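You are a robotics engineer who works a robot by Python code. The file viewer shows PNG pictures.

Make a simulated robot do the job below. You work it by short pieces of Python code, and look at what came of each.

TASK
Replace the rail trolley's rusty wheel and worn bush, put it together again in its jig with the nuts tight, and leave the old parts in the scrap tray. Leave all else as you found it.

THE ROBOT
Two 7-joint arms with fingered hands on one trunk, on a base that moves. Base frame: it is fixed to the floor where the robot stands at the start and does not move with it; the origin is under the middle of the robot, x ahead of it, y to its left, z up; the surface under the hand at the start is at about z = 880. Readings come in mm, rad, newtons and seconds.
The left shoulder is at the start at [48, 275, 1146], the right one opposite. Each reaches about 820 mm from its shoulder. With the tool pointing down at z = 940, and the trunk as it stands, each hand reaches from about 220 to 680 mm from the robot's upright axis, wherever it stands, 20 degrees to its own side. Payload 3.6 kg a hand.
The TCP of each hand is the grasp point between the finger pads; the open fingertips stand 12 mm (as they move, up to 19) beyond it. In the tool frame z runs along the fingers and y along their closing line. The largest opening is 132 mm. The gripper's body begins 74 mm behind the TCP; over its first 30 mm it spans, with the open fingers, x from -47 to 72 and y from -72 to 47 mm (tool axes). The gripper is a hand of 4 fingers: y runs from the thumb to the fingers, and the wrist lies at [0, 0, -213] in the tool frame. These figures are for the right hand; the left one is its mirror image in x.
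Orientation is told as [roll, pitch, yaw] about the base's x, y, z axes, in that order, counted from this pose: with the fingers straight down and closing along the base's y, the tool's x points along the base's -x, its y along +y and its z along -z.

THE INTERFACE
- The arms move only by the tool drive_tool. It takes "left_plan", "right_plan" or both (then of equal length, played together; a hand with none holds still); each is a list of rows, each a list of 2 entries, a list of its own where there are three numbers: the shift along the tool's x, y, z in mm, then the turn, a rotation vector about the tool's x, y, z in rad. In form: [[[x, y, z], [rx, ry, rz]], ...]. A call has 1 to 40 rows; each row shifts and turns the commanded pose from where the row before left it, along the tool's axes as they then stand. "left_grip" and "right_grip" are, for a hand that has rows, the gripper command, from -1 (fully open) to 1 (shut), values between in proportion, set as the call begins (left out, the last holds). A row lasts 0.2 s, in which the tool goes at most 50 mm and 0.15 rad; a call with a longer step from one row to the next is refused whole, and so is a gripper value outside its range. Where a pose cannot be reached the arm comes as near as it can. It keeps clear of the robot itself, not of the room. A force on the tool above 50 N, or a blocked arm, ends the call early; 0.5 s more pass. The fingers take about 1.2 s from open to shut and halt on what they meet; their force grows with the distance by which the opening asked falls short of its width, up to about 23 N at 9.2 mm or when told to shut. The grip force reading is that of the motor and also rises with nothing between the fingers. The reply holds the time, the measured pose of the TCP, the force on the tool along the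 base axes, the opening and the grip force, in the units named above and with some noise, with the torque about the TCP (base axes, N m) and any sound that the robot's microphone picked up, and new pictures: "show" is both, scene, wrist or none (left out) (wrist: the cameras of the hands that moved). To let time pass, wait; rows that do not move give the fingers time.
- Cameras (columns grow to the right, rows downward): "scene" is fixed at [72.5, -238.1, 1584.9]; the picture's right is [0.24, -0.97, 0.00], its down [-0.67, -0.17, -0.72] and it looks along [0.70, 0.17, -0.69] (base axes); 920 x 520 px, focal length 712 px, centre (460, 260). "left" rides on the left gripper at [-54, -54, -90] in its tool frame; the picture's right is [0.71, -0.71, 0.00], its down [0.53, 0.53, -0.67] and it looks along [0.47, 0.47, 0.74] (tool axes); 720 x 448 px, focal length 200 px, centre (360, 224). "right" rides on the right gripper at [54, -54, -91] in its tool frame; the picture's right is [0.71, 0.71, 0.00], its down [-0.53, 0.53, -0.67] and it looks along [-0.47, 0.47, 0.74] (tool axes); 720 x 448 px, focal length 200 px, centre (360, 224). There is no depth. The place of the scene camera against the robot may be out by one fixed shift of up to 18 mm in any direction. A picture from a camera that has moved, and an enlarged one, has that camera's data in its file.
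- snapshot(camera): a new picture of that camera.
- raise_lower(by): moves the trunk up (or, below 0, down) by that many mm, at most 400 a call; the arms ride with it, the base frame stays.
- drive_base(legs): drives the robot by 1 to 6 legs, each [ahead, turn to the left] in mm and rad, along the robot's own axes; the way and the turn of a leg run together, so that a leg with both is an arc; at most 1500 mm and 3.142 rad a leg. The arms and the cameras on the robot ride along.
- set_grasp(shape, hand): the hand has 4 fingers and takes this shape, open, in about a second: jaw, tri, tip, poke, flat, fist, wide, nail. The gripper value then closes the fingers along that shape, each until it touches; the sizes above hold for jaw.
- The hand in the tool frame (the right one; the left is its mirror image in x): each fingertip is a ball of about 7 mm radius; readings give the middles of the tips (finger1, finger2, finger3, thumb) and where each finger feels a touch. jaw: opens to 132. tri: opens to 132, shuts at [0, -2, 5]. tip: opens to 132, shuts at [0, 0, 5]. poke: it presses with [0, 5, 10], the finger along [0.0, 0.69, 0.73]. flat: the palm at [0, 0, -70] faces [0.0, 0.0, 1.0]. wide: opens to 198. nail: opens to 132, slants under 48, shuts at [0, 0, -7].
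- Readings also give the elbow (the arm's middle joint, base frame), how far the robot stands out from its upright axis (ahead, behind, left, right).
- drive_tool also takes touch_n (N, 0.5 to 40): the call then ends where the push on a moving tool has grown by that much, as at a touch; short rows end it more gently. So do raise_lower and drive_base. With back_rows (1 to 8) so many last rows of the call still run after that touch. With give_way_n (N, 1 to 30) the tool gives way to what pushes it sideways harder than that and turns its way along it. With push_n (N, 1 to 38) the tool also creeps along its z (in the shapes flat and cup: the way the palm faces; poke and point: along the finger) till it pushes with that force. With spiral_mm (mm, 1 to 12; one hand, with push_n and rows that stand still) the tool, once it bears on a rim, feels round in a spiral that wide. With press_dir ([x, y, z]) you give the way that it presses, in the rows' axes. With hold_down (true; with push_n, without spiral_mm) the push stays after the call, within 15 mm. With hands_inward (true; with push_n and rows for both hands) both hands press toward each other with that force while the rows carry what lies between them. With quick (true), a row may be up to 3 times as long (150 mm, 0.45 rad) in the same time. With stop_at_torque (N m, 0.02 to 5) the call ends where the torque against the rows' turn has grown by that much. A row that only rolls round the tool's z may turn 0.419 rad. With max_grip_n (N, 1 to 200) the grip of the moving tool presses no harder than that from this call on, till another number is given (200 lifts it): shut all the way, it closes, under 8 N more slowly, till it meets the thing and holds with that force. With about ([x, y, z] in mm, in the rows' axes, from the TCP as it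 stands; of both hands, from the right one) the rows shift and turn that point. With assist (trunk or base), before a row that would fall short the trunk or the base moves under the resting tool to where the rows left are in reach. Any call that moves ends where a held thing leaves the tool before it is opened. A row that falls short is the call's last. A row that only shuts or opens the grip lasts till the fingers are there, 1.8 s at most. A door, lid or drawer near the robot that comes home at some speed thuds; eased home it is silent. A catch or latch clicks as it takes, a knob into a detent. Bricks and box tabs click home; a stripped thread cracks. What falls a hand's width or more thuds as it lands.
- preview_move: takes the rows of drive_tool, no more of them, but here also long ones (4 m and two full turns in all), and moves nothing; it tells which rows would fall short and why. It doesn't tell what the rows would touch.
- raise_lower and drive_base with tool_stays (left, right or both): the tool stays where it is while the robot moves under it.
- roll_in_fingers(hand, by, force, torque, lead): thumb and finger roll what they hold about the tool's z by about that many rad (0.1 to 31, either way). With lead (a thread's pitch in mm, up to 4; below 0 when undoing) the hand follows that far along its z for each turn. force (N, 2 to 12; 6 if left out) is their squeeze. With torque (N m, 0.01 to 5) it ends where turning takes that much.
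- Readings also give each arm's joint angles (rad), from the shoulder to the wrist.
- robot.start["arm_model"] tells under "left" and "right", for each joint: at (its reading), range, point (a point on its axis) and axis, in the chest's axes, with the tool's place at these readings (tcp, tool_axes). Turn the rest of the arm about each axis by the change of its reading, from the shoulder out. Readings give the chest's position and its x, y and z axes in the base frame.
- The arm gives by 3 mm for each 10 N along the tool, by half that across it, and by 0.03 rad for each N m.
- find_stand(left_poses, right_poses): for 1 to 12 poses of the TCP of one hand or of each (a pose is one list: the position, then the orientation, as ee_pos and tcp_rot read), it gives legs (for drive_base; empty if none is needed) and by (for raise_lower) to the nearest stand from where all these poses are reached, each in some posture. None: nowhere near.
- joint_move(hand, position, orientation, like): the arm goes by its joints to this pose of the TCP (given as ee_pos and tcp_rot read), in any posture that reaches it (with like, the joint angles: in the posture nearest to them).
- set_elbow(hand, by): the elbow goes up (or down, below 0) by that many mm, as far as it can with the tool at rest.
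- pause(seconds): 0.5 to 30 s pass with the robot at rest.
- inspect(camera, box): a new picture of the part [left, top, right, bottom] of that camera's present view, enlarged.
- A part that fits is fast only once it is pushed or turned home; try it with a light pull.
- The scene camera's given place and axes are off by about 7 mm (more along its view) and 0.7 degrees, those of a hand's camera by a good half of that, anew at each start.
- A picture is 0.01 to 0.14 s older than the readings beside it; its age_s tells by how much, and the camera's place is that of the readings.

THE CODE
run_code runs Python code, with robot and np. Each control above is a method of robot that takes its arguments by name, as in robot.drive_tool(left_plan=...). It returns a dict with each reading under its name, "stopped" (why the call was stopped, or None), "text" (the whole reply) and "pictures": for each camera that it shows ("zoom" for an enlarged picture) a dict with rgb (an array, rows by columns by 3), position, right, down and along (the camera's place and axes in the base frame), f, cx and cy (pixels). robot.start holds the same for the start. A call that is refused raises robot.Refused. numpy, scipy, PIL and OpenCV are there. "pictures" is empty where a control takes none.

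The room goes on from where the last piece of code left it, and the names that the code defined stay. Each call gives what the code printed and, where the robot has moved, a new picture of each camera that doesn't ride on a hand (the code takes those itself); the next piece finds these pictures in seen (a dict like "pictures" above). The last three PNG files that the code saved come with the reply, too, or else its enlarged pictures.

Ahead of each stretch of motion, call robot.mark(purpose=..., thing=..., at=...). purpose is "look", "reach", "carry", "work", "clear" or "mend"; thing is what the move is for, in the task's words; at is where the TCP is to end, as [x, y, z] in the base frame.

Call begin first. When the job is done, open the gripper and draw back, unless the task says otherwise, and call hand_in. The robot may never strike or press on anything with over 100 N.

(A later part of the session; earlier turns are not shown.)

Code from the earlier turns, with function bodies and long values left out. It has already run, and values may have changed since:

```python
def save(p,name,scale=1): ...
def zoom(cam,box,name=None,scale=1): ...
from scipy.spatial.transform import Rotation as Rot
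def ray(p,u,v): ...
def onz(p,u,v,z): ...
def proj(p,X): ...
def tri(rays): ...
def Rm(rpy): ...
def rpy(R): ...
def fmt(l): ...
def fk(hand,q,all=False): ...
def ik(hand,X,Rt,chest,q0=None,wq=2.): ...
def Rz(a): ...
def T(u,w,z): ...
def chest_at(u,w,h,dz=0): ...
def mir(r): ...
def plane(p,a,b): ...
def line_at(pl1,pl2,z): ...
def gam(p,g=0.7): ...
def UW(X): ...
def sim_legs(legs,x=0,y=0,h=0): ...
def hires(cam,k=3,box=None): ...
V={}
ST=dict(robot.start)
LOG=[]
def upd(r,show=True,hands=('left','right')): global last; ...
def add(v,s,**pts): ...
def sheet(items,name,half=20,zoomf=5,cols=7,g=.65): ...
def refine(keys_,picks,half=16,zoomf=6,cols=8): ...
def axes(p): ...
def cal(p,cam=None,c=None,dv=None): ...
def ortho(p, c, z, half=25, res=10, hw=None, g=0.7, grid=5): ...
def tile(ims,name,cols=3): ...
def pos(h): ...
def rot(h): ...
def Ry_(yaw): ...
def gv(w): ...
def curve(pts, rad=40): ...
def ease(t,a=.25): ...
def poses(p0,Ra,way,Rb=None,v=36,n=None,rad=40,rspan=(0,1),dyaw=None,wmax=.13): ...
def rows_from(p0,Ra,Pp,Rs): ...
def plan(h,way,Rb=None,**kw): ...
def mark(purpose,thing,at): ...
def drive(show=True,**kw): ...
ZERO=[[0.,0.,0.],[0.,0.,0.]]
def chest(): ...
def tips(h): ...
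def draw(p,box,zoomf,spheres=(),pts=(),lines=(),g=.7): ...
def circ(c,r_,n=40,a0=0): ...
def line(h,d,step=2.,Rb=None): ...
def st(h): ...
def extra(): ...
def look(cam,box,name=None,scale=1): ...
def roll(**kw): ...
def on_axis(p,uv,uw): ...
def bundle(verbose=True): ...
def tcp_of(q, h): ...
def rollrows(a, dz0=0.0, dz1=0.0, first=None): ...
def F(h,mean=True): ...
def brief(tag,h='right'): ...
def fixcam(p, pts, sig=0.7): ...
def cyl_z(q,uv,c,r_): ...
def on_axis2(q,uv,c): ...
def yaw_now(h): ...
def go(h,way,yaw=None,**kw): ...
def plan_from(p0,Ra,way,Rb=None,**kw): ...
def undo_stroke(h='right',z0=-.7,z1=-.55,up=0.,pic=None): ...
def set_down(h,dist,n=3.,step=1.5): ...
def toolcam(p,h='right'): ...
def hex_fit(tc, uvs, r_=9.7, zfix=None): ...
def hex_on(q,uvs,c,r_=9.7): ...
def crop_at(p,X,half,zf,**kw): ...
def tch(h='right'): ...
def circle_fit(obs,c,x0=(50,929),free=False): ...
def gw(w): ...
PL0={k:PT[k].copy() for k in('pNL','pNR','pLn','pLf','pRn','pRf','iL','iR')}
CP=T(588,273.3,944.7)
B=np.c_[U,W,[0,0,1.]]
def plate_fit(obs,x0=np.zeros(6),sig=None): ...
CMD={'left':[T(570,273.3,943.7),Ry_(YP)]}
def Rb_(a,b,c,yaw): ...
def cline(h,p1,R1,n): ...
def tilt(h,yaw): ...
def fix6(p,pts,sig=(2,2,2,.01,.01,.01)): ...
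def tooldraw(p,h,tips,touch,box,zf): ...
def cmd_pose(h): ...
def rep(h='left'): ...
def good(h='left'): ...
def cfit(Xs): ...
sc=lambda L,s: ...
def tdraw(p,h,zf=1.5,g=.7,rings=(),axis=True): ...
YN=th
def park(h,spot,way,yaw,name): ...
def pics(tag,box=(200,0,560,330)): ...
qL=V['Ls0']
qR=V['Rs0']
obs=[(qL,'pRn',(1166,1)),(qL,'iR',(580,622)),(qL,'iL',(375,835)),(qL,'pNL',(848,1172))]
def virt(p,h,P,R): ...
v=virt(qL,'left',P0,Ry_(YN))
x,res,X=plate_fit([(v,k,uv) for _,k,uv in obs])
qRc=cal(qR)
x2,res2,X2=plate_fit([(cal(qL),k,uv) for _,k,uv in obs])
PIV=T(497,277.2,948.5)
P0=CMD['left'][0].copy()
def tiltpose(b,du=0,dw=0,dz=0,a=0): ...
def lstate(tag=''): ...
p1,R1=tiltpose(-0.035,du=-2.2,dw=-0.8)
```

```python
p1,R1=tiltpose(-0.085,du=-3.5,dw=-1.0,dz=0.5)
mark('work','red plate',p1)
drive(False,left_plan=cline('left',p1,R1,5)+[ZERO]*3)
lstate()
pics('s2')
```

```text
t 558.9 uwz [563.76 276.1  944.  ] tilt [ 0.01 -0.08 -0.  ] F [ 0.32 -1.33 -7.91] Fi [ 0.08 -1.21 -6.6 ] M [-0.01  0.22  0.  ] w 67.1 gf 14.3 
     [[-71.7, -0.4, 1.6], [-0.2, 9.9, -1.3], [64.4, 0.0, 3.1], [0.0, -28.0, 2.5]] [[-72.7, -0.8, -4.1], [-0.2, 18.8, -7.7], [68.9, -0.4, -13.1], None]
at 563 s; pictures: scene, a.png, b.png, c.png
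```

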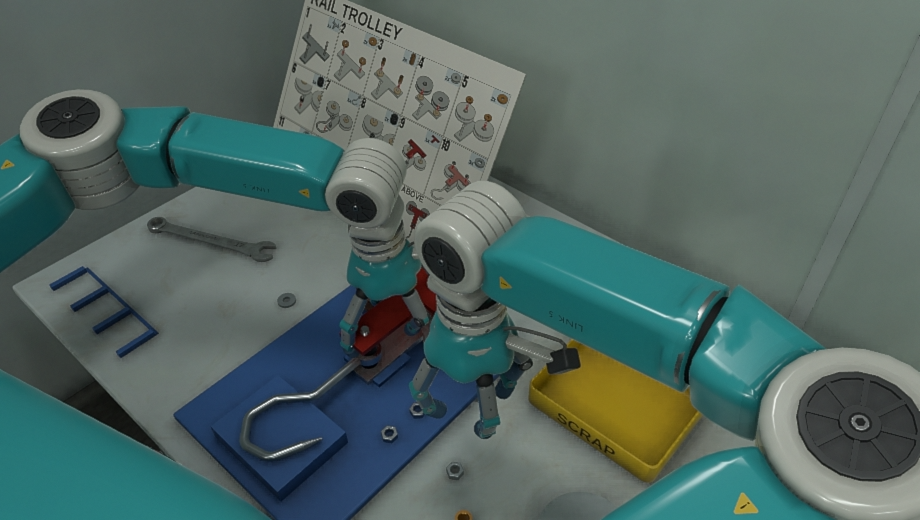

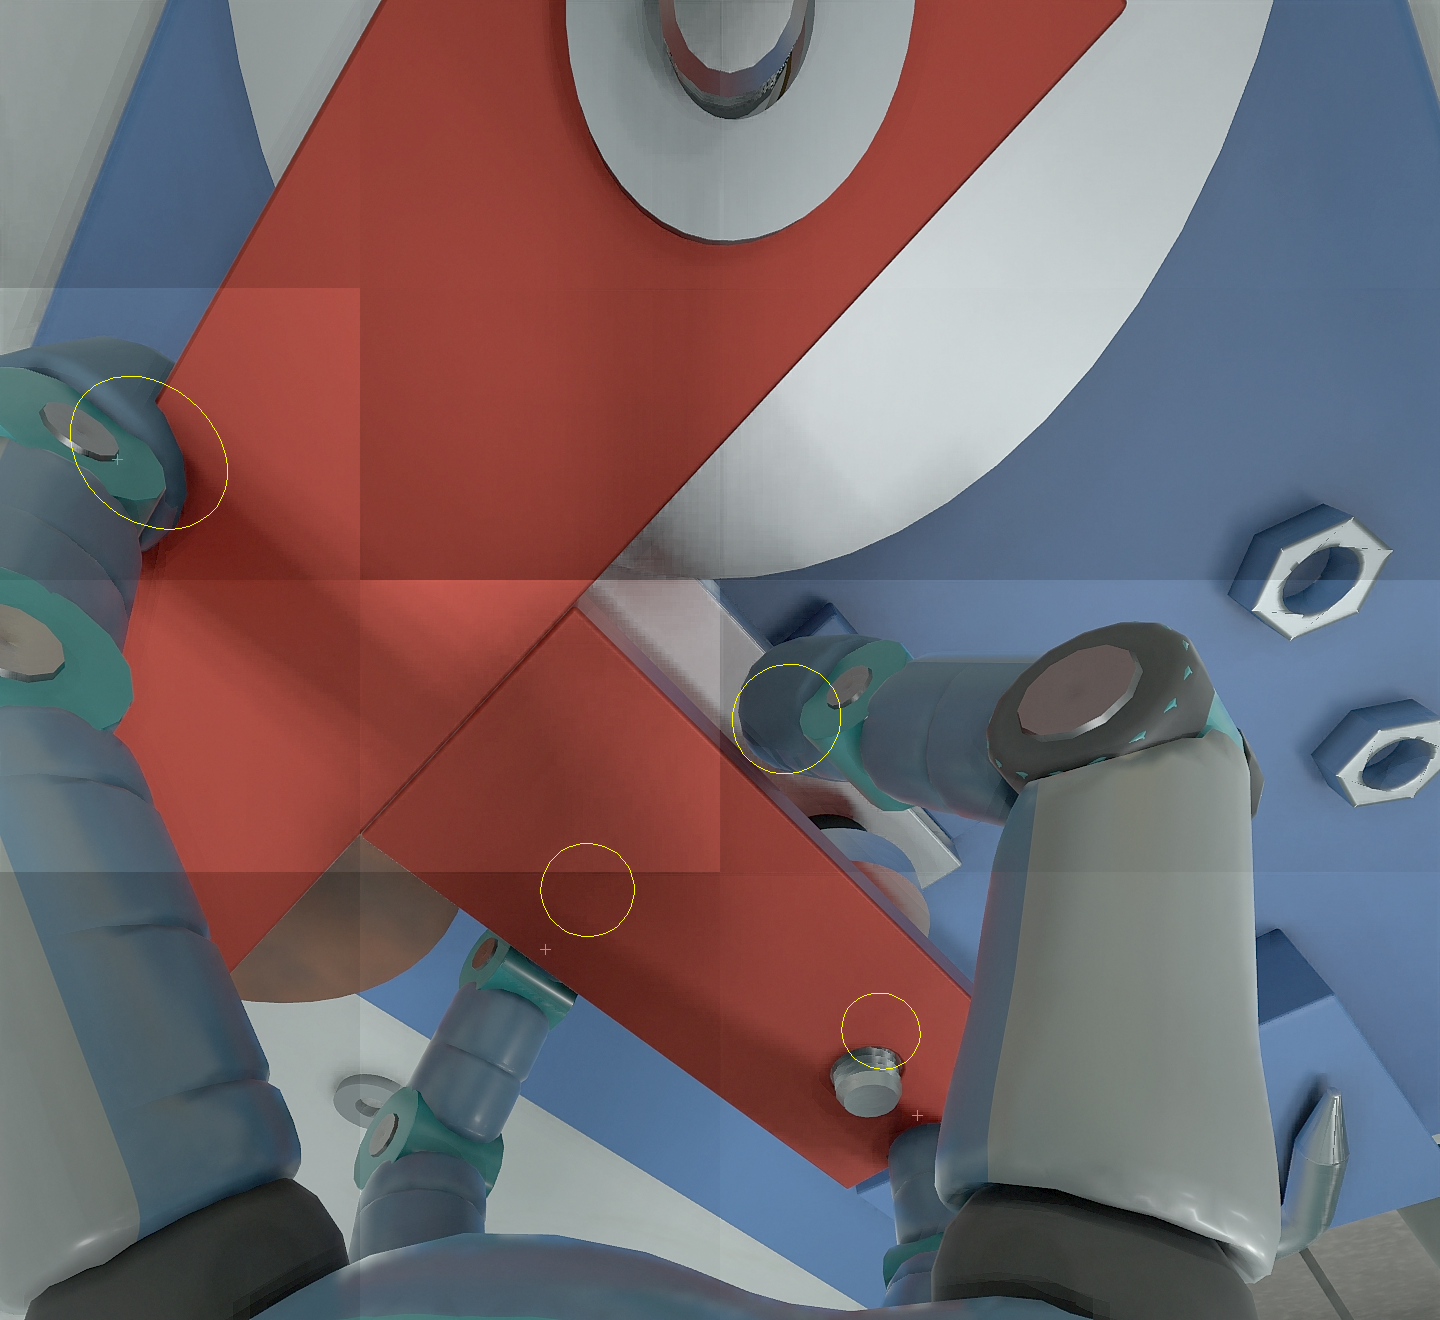

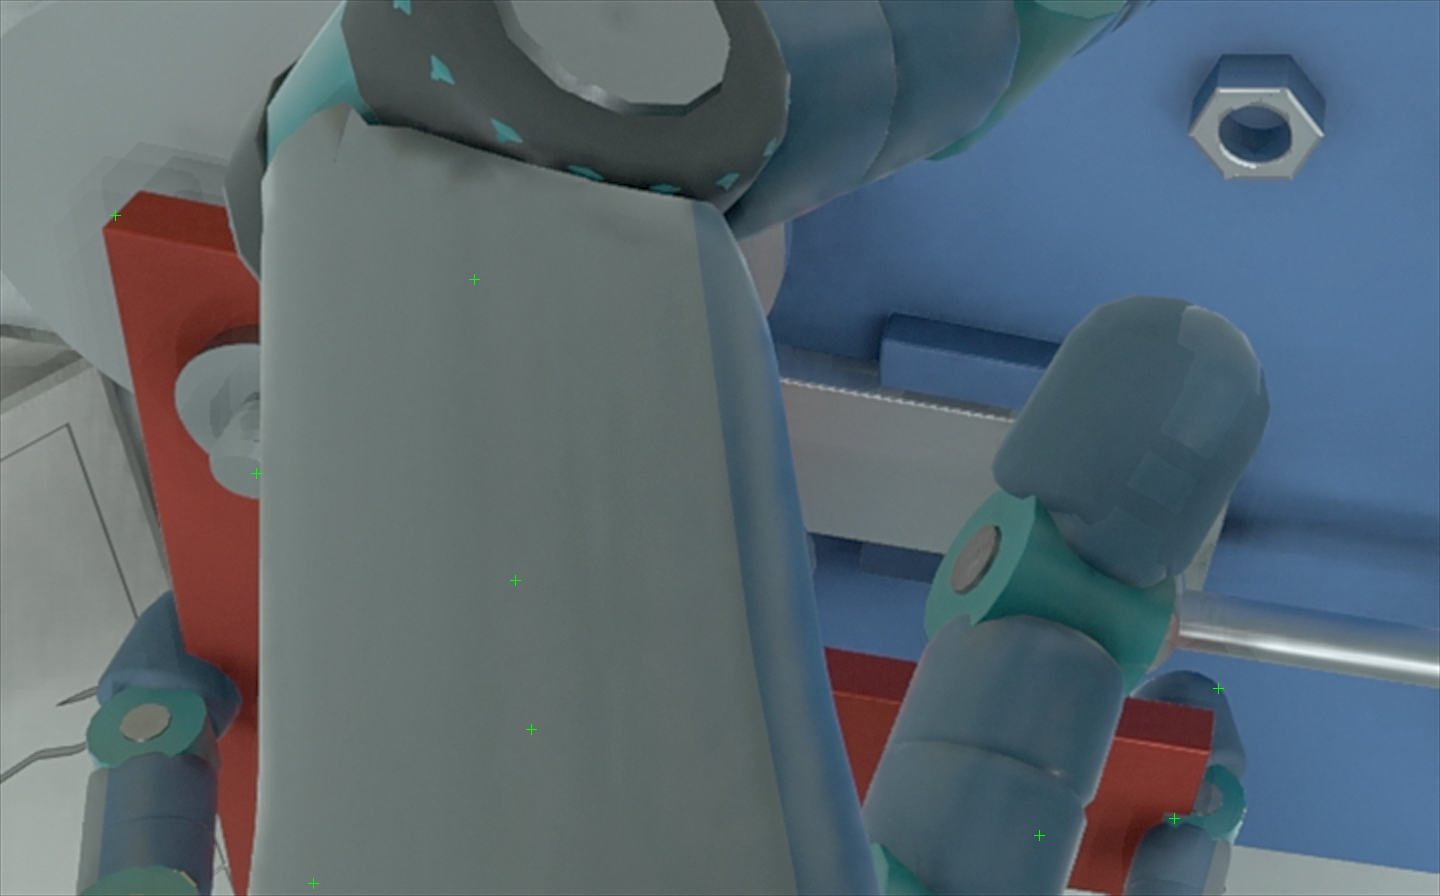

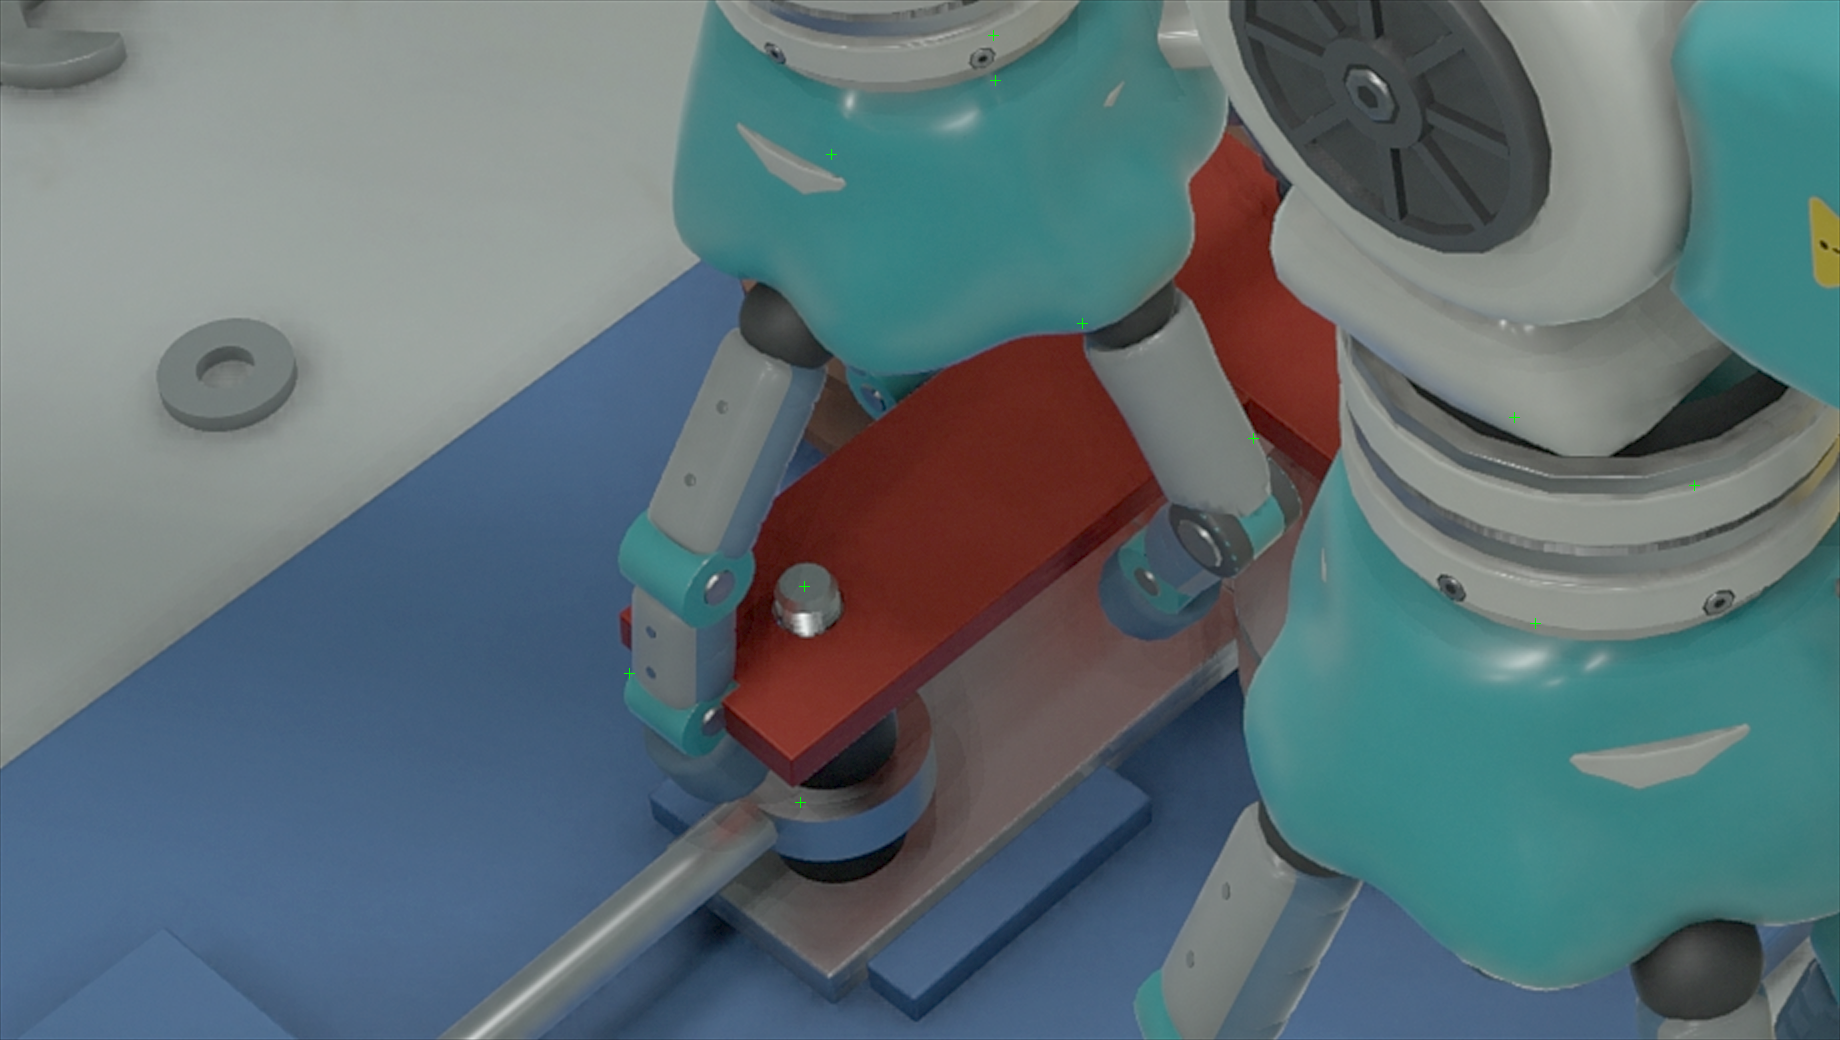

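```python
def pfit(q,pix,show=True):
    P,R=CMD['left']
    v=virt(q,'left',P,R)
    x,res,X=plate_fit([(v,k,uv) for k,uv in pix.items()])
    xr,_,_=plate_fit([(cal(q),k,uv) for k,uv in pix.items()])
    print('by cmd',np.round(x[:3],1),np.round(x[3:]*1000),'mrad res',np.abs(res).max(),' by reading',np.round(xr[:3],1),np.round(xr[3:]*1000))
    if show: print({k:np.round(R.T@(X(k)-P),1).tolist() for k in ('pNL','pNR','pLf','pRf','iL','iR')})
    return x,X
np.set_printoptions(precision=3,suppress=True)
x,X=pfit(V['Ls2'],dict(pRn=(1127,3),iR=(577,607),iL=(362,835),pNL=(848,1188)))
print(UW(CP),UW(CMD['left'][0]))
for k in PL0: print(k,UW(X(k)))
```

```text
by cmd [ 0.6 -0.4 13.6] [92.  8.  3.] mrad res 0.06  by reading [ 0.4 -1.2  8.8] [97. 19. -2.]
{'pNL': [68.9, 15.8, -20.5], 'pNR': [68.9, -23.5, -16.8], 'pLf': [-71.8, 78.6, -13.1], 'pRf': [-71.3, -84.2, 1.9], 'iL': [-32.0, 16.5, -11.2], 'iR': [-31.8, -23.2, -7.5]}
[588.  273.3 944.7] [564.528 276.235 946.279]
pNL [494.155 291.997 960.848]
pNR [494.419 252.74  957.183]
pLn [595.316 354.302 965.7  ]
pLf [634.973 354.786 965.433]
pRn [596.512 191.719 950.796]
pRf [635.708 192.009 950.453]
iL [595.442 292.744 960.106]
iR [595.558 253.066 956.441]
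at 563 s; pictures: none, as the robot has not moved
```

```python
mark('work','red plate',CMD['left'][0])
drive(False,left_plan=[ZERO]*5,max_grip_n=19)
lstate()
pics('s3')
```

```text
t 564.8 uwz [563.58  276.229 943.7  ] tilt [ 0.003 -0.077 -0.004] F [-0.521 -1.136 -2.38 ] Fi [-0.904 -1.059 -1.3  ] M [-0.01  0.17 -0.02] w 62.7 gf 18.8 
     [[-71.1, -0.9, 0.6], [0.6, 6.7, -1.5], [62.6, -0.1, 1.2], [0.5, -25.4, 2.4]] [[-73.3, 0.5, -3.9], [0.1, 18.7, -8.3], [68.7, -0.3, -12.2], [-0.3, -21.4, -3.7]]
at 565 s; pictures: scene, a.png, b.png, c.png
```

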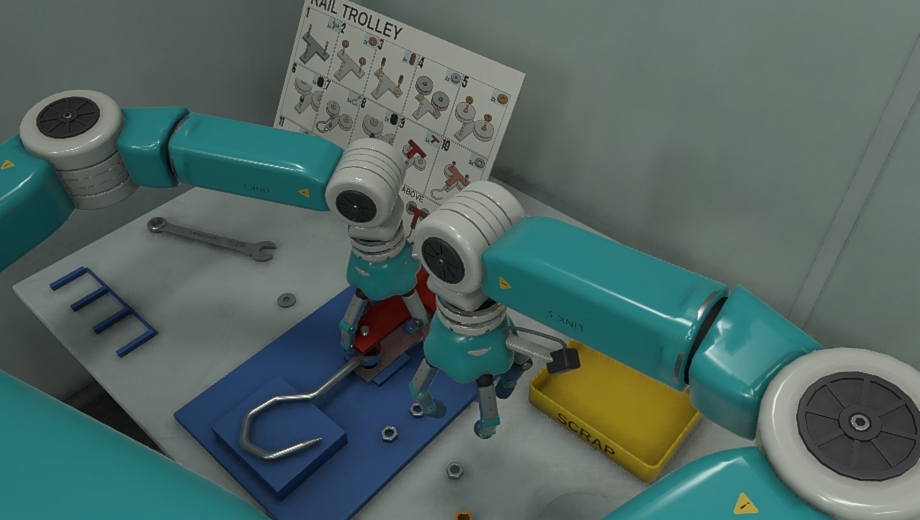

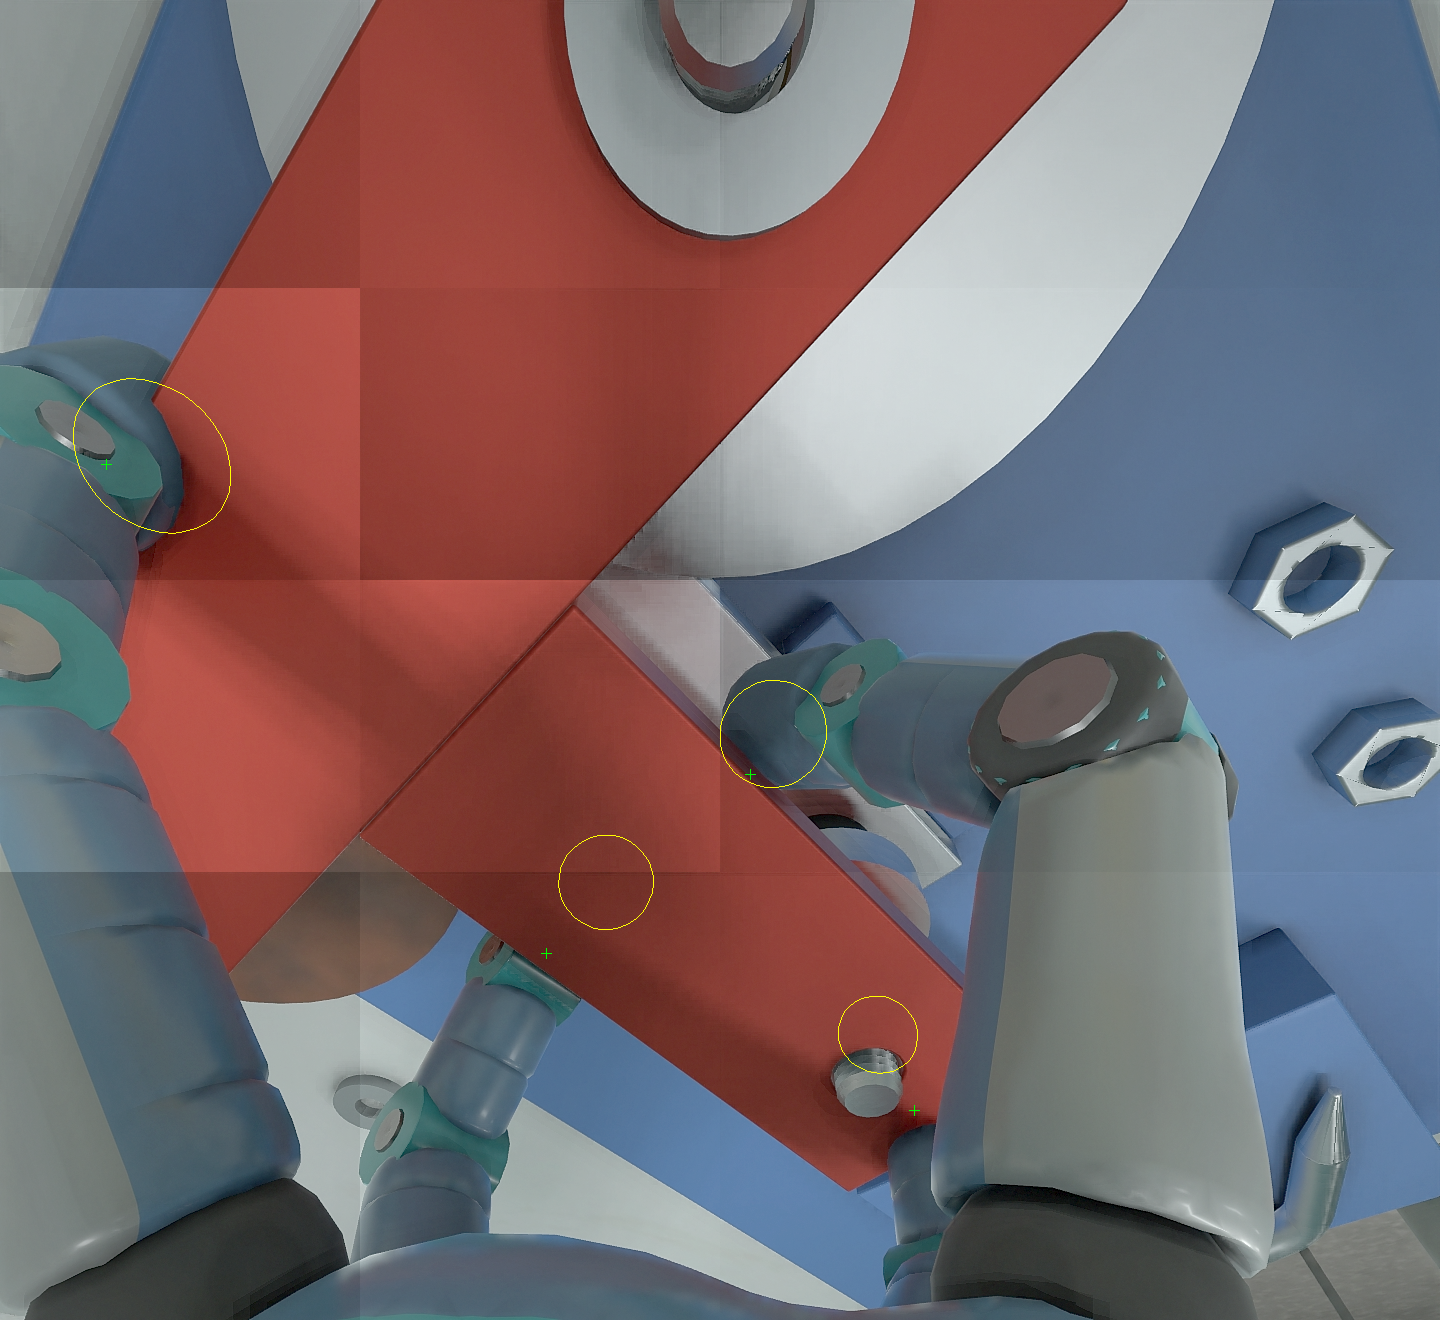

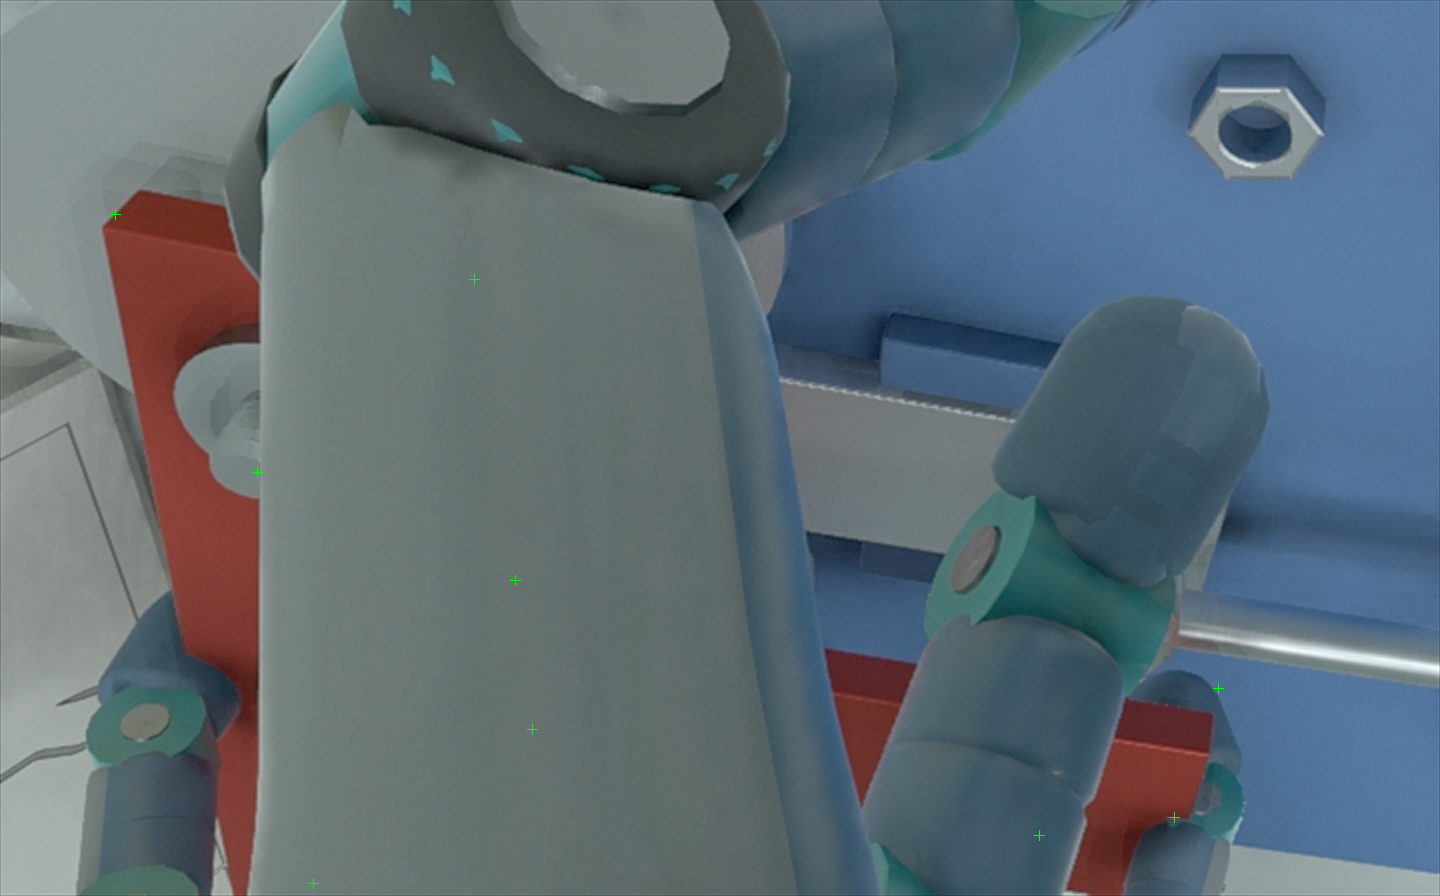

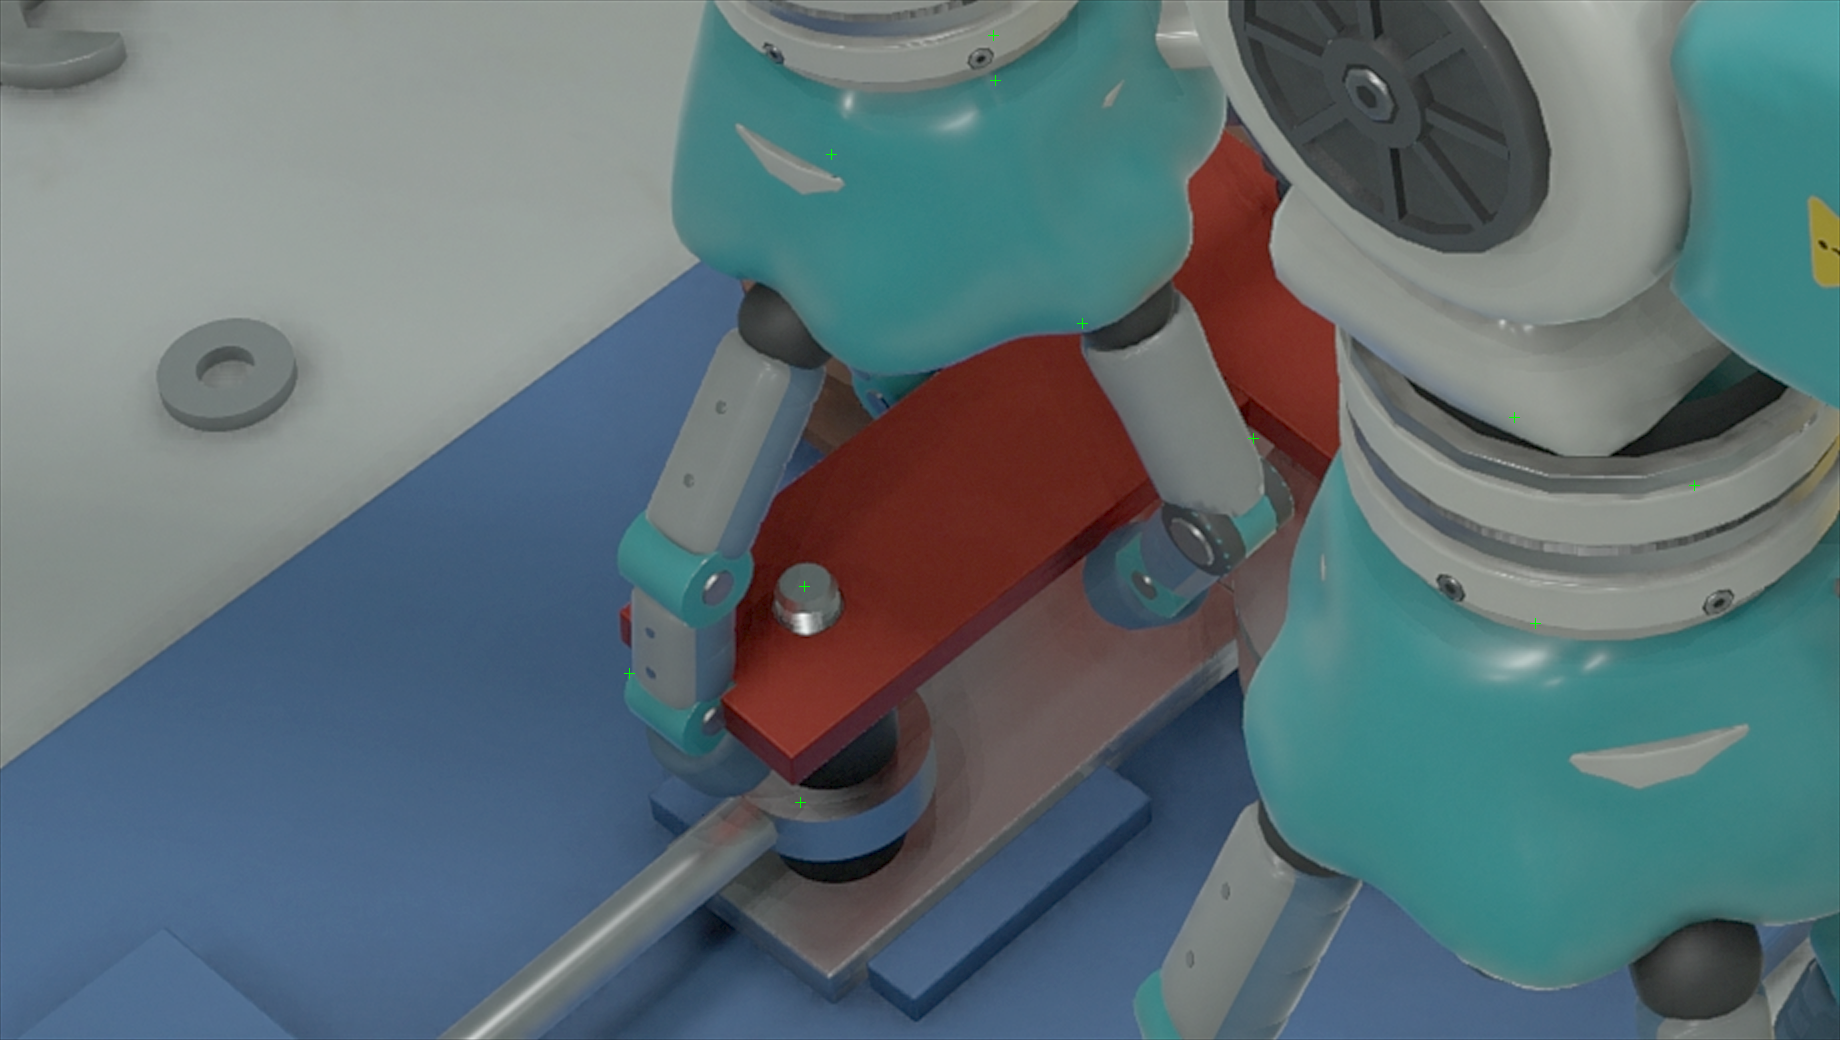

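```python
def about(h,piv,rv,d=(0,0,0)):
    P,R=CMD[h]; Rr=Rot.from_rotvec(B@np.array(rv,float)).as_matrix()
    return piv+Rr@(P-piv)+T(*d), Rr@R
p1,R1=about('left',T(565,325,957),(-0.095,0,0),(-0.3,-0.6,0))
mark('work','red plate',p1)
drive(False,left_plan=cline('left',p1,R1,6)+[ZERO]*3)
lstate()
pics('s4')
```

```text
t 567.1 uwz [562.764 275.217 947.3  ] tilt [-0.091 -0.077 -0.001] F [ 0.797 -1.217 -7.07 ] Fi [ 1.217 -1.615 -7.3  ] M [0.03 0.19 0.01] w 61.8 gf 19.5 
     [[-73.2, 0.2, 1.2], [0.3, 6.6, -2.2], [62.6, -0.1, 1.2], [0.5, -25.4, 2.4]] [[-73.5, -0.2, -4.0], [0.5, 18.4, -8.4], [68.7, 0.1, -11.1], [-0.1, -21.3, -1.7]]
at 567 s; pictures: scene, a.png, b.png, c.png
```

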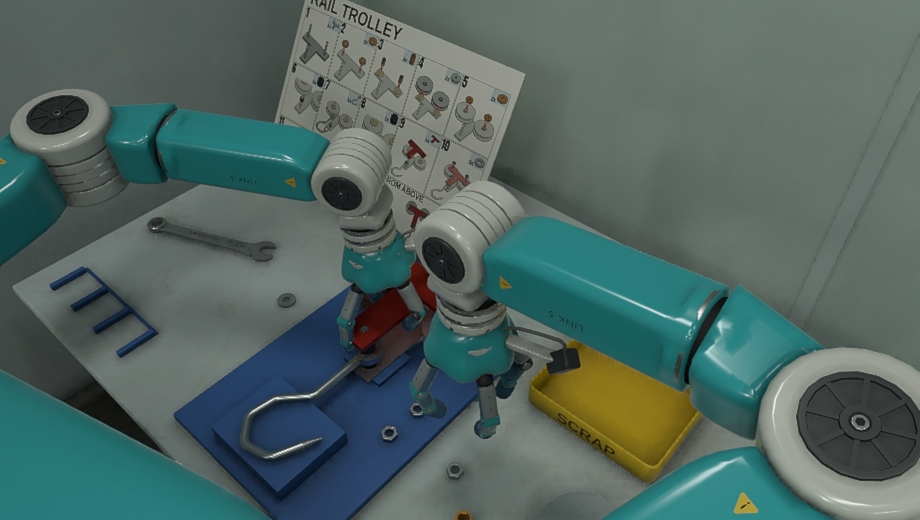

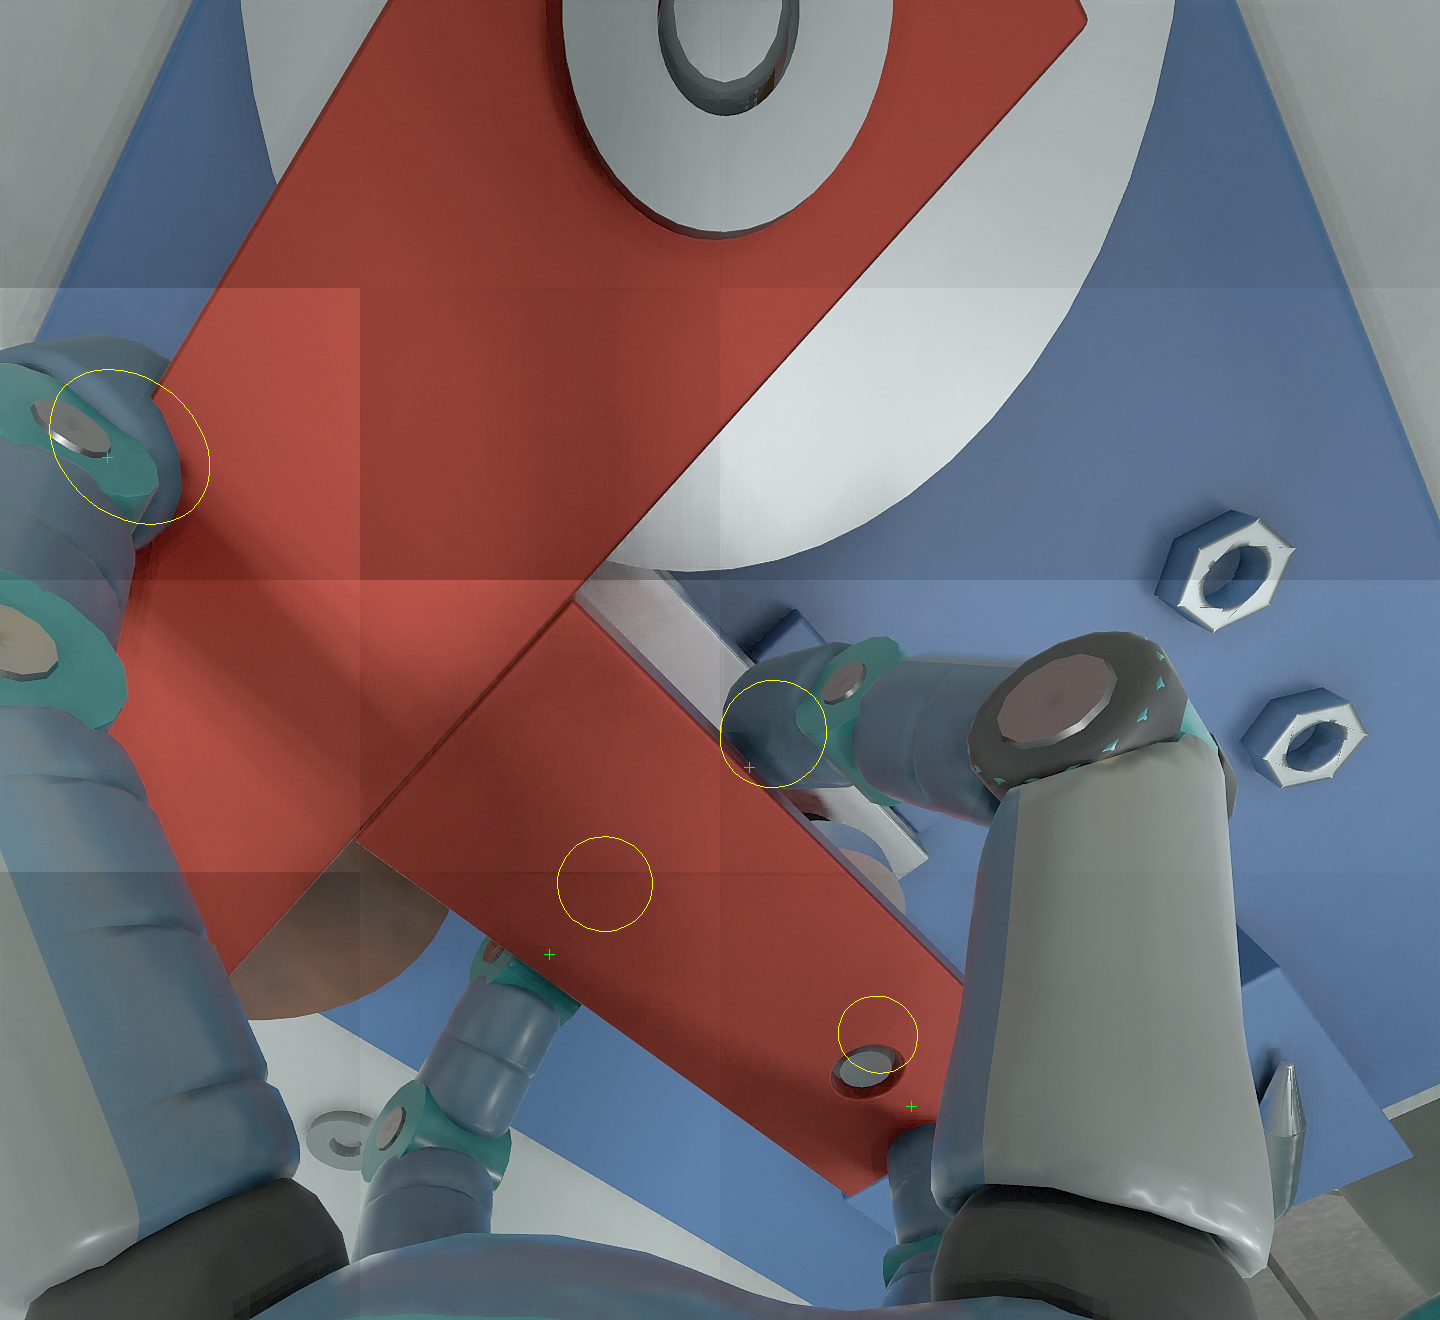

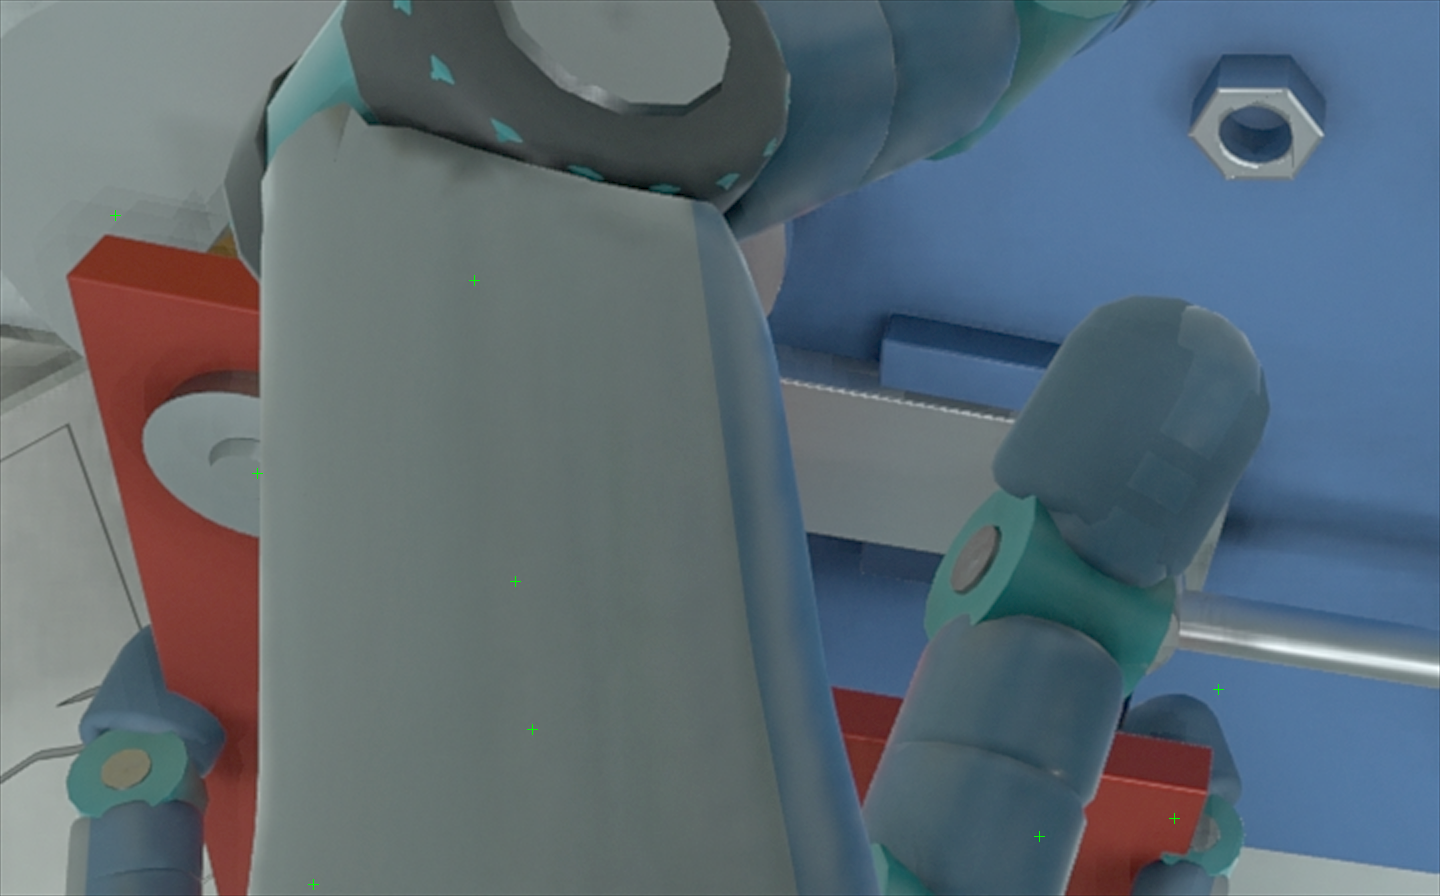

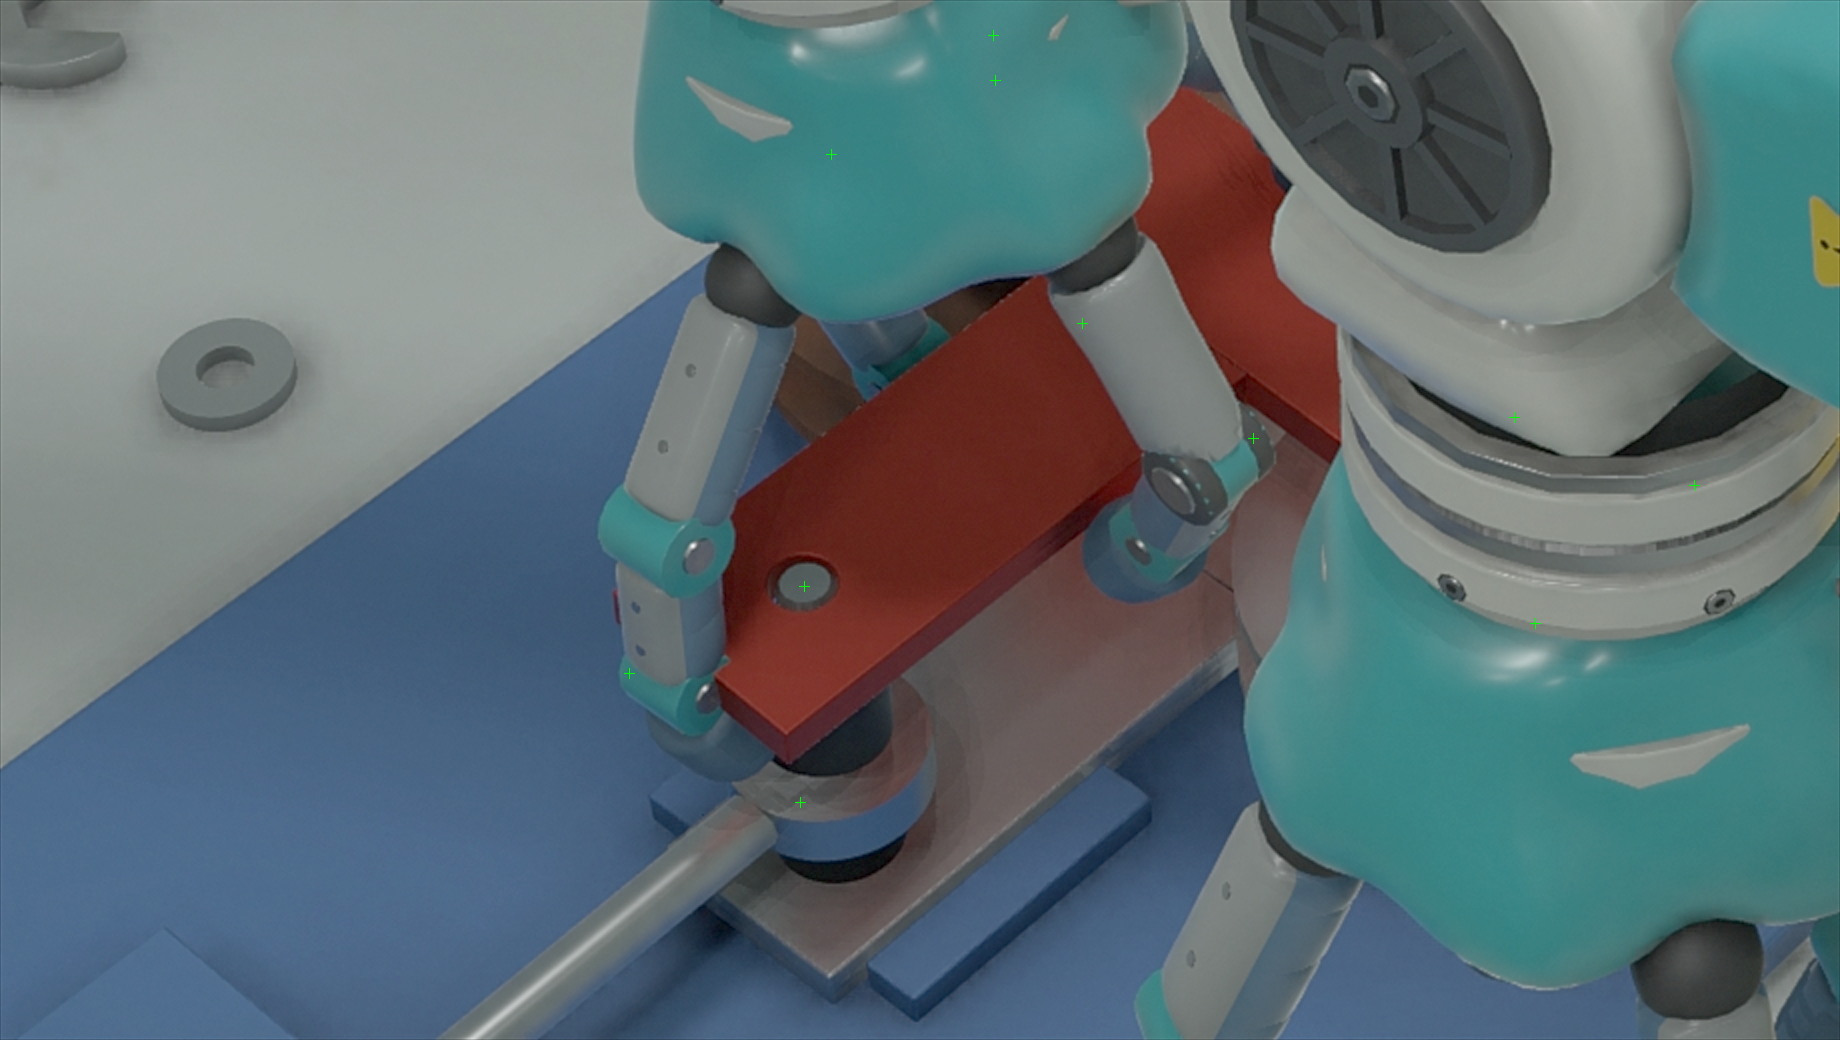

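```python
x,X=pfit(V['Ls4'],dict(pRn=(1088,20),iR=(573,601),iL=(357,842),pNL=(849,1197)))
print(UW(CMD['left'][0]))
for k in PL0: print(k,UW(X(k)))
s=hires('scene',3,(0,150,620,520)); V['Sall4']=s
draw(s,(0,0,s['rgb'].shape[1],s['rgb'].shape[0]),1,g=.6).save('a.png')
l=hires('left',2); V['Lall4']=l; draw(l,(0,0,l['rgb'].shape[1],l['rgb'].shape[0]),1,g=.6).save('b.png')
print(UW(np.array(ST['left_elbow'])))
```

```text
by cmd [ 0.7 -0.5 19. ] [64. 12.  5.] mrad res 0.22  by reading [ 0.2  0.  15.9] [67. 21.  3.]
{'pNL': [68.3, 15.4, -22.5], 'pNR': [68.5, -23.5, -16.2], 'pLf': [-72.6, 78.0, -18.9], 'pRf': [-71.4, -83.4, 7.0], 'iL': [-32.5, 16.4, -12.9], 'iR': [-32.2, -22.9, -6.6]}
[564.228 274.838 950.954]
pNL [494.276 291.715 966.01 ]
pNR [494.615 252.372 963.432]
pLn [595.317 354.342 968.804]
pLf [634.972 354.901 968.394]
pRn [596.819 191.411 958.403]
pRf [636.013 191.773 957.924]
iL [595.559 292.652 964.916]
iR [595.75  252.888 962.351]
[ 378.11   526.929 1171.5  ]
at 567 s; pictures: a.png, b.png
```

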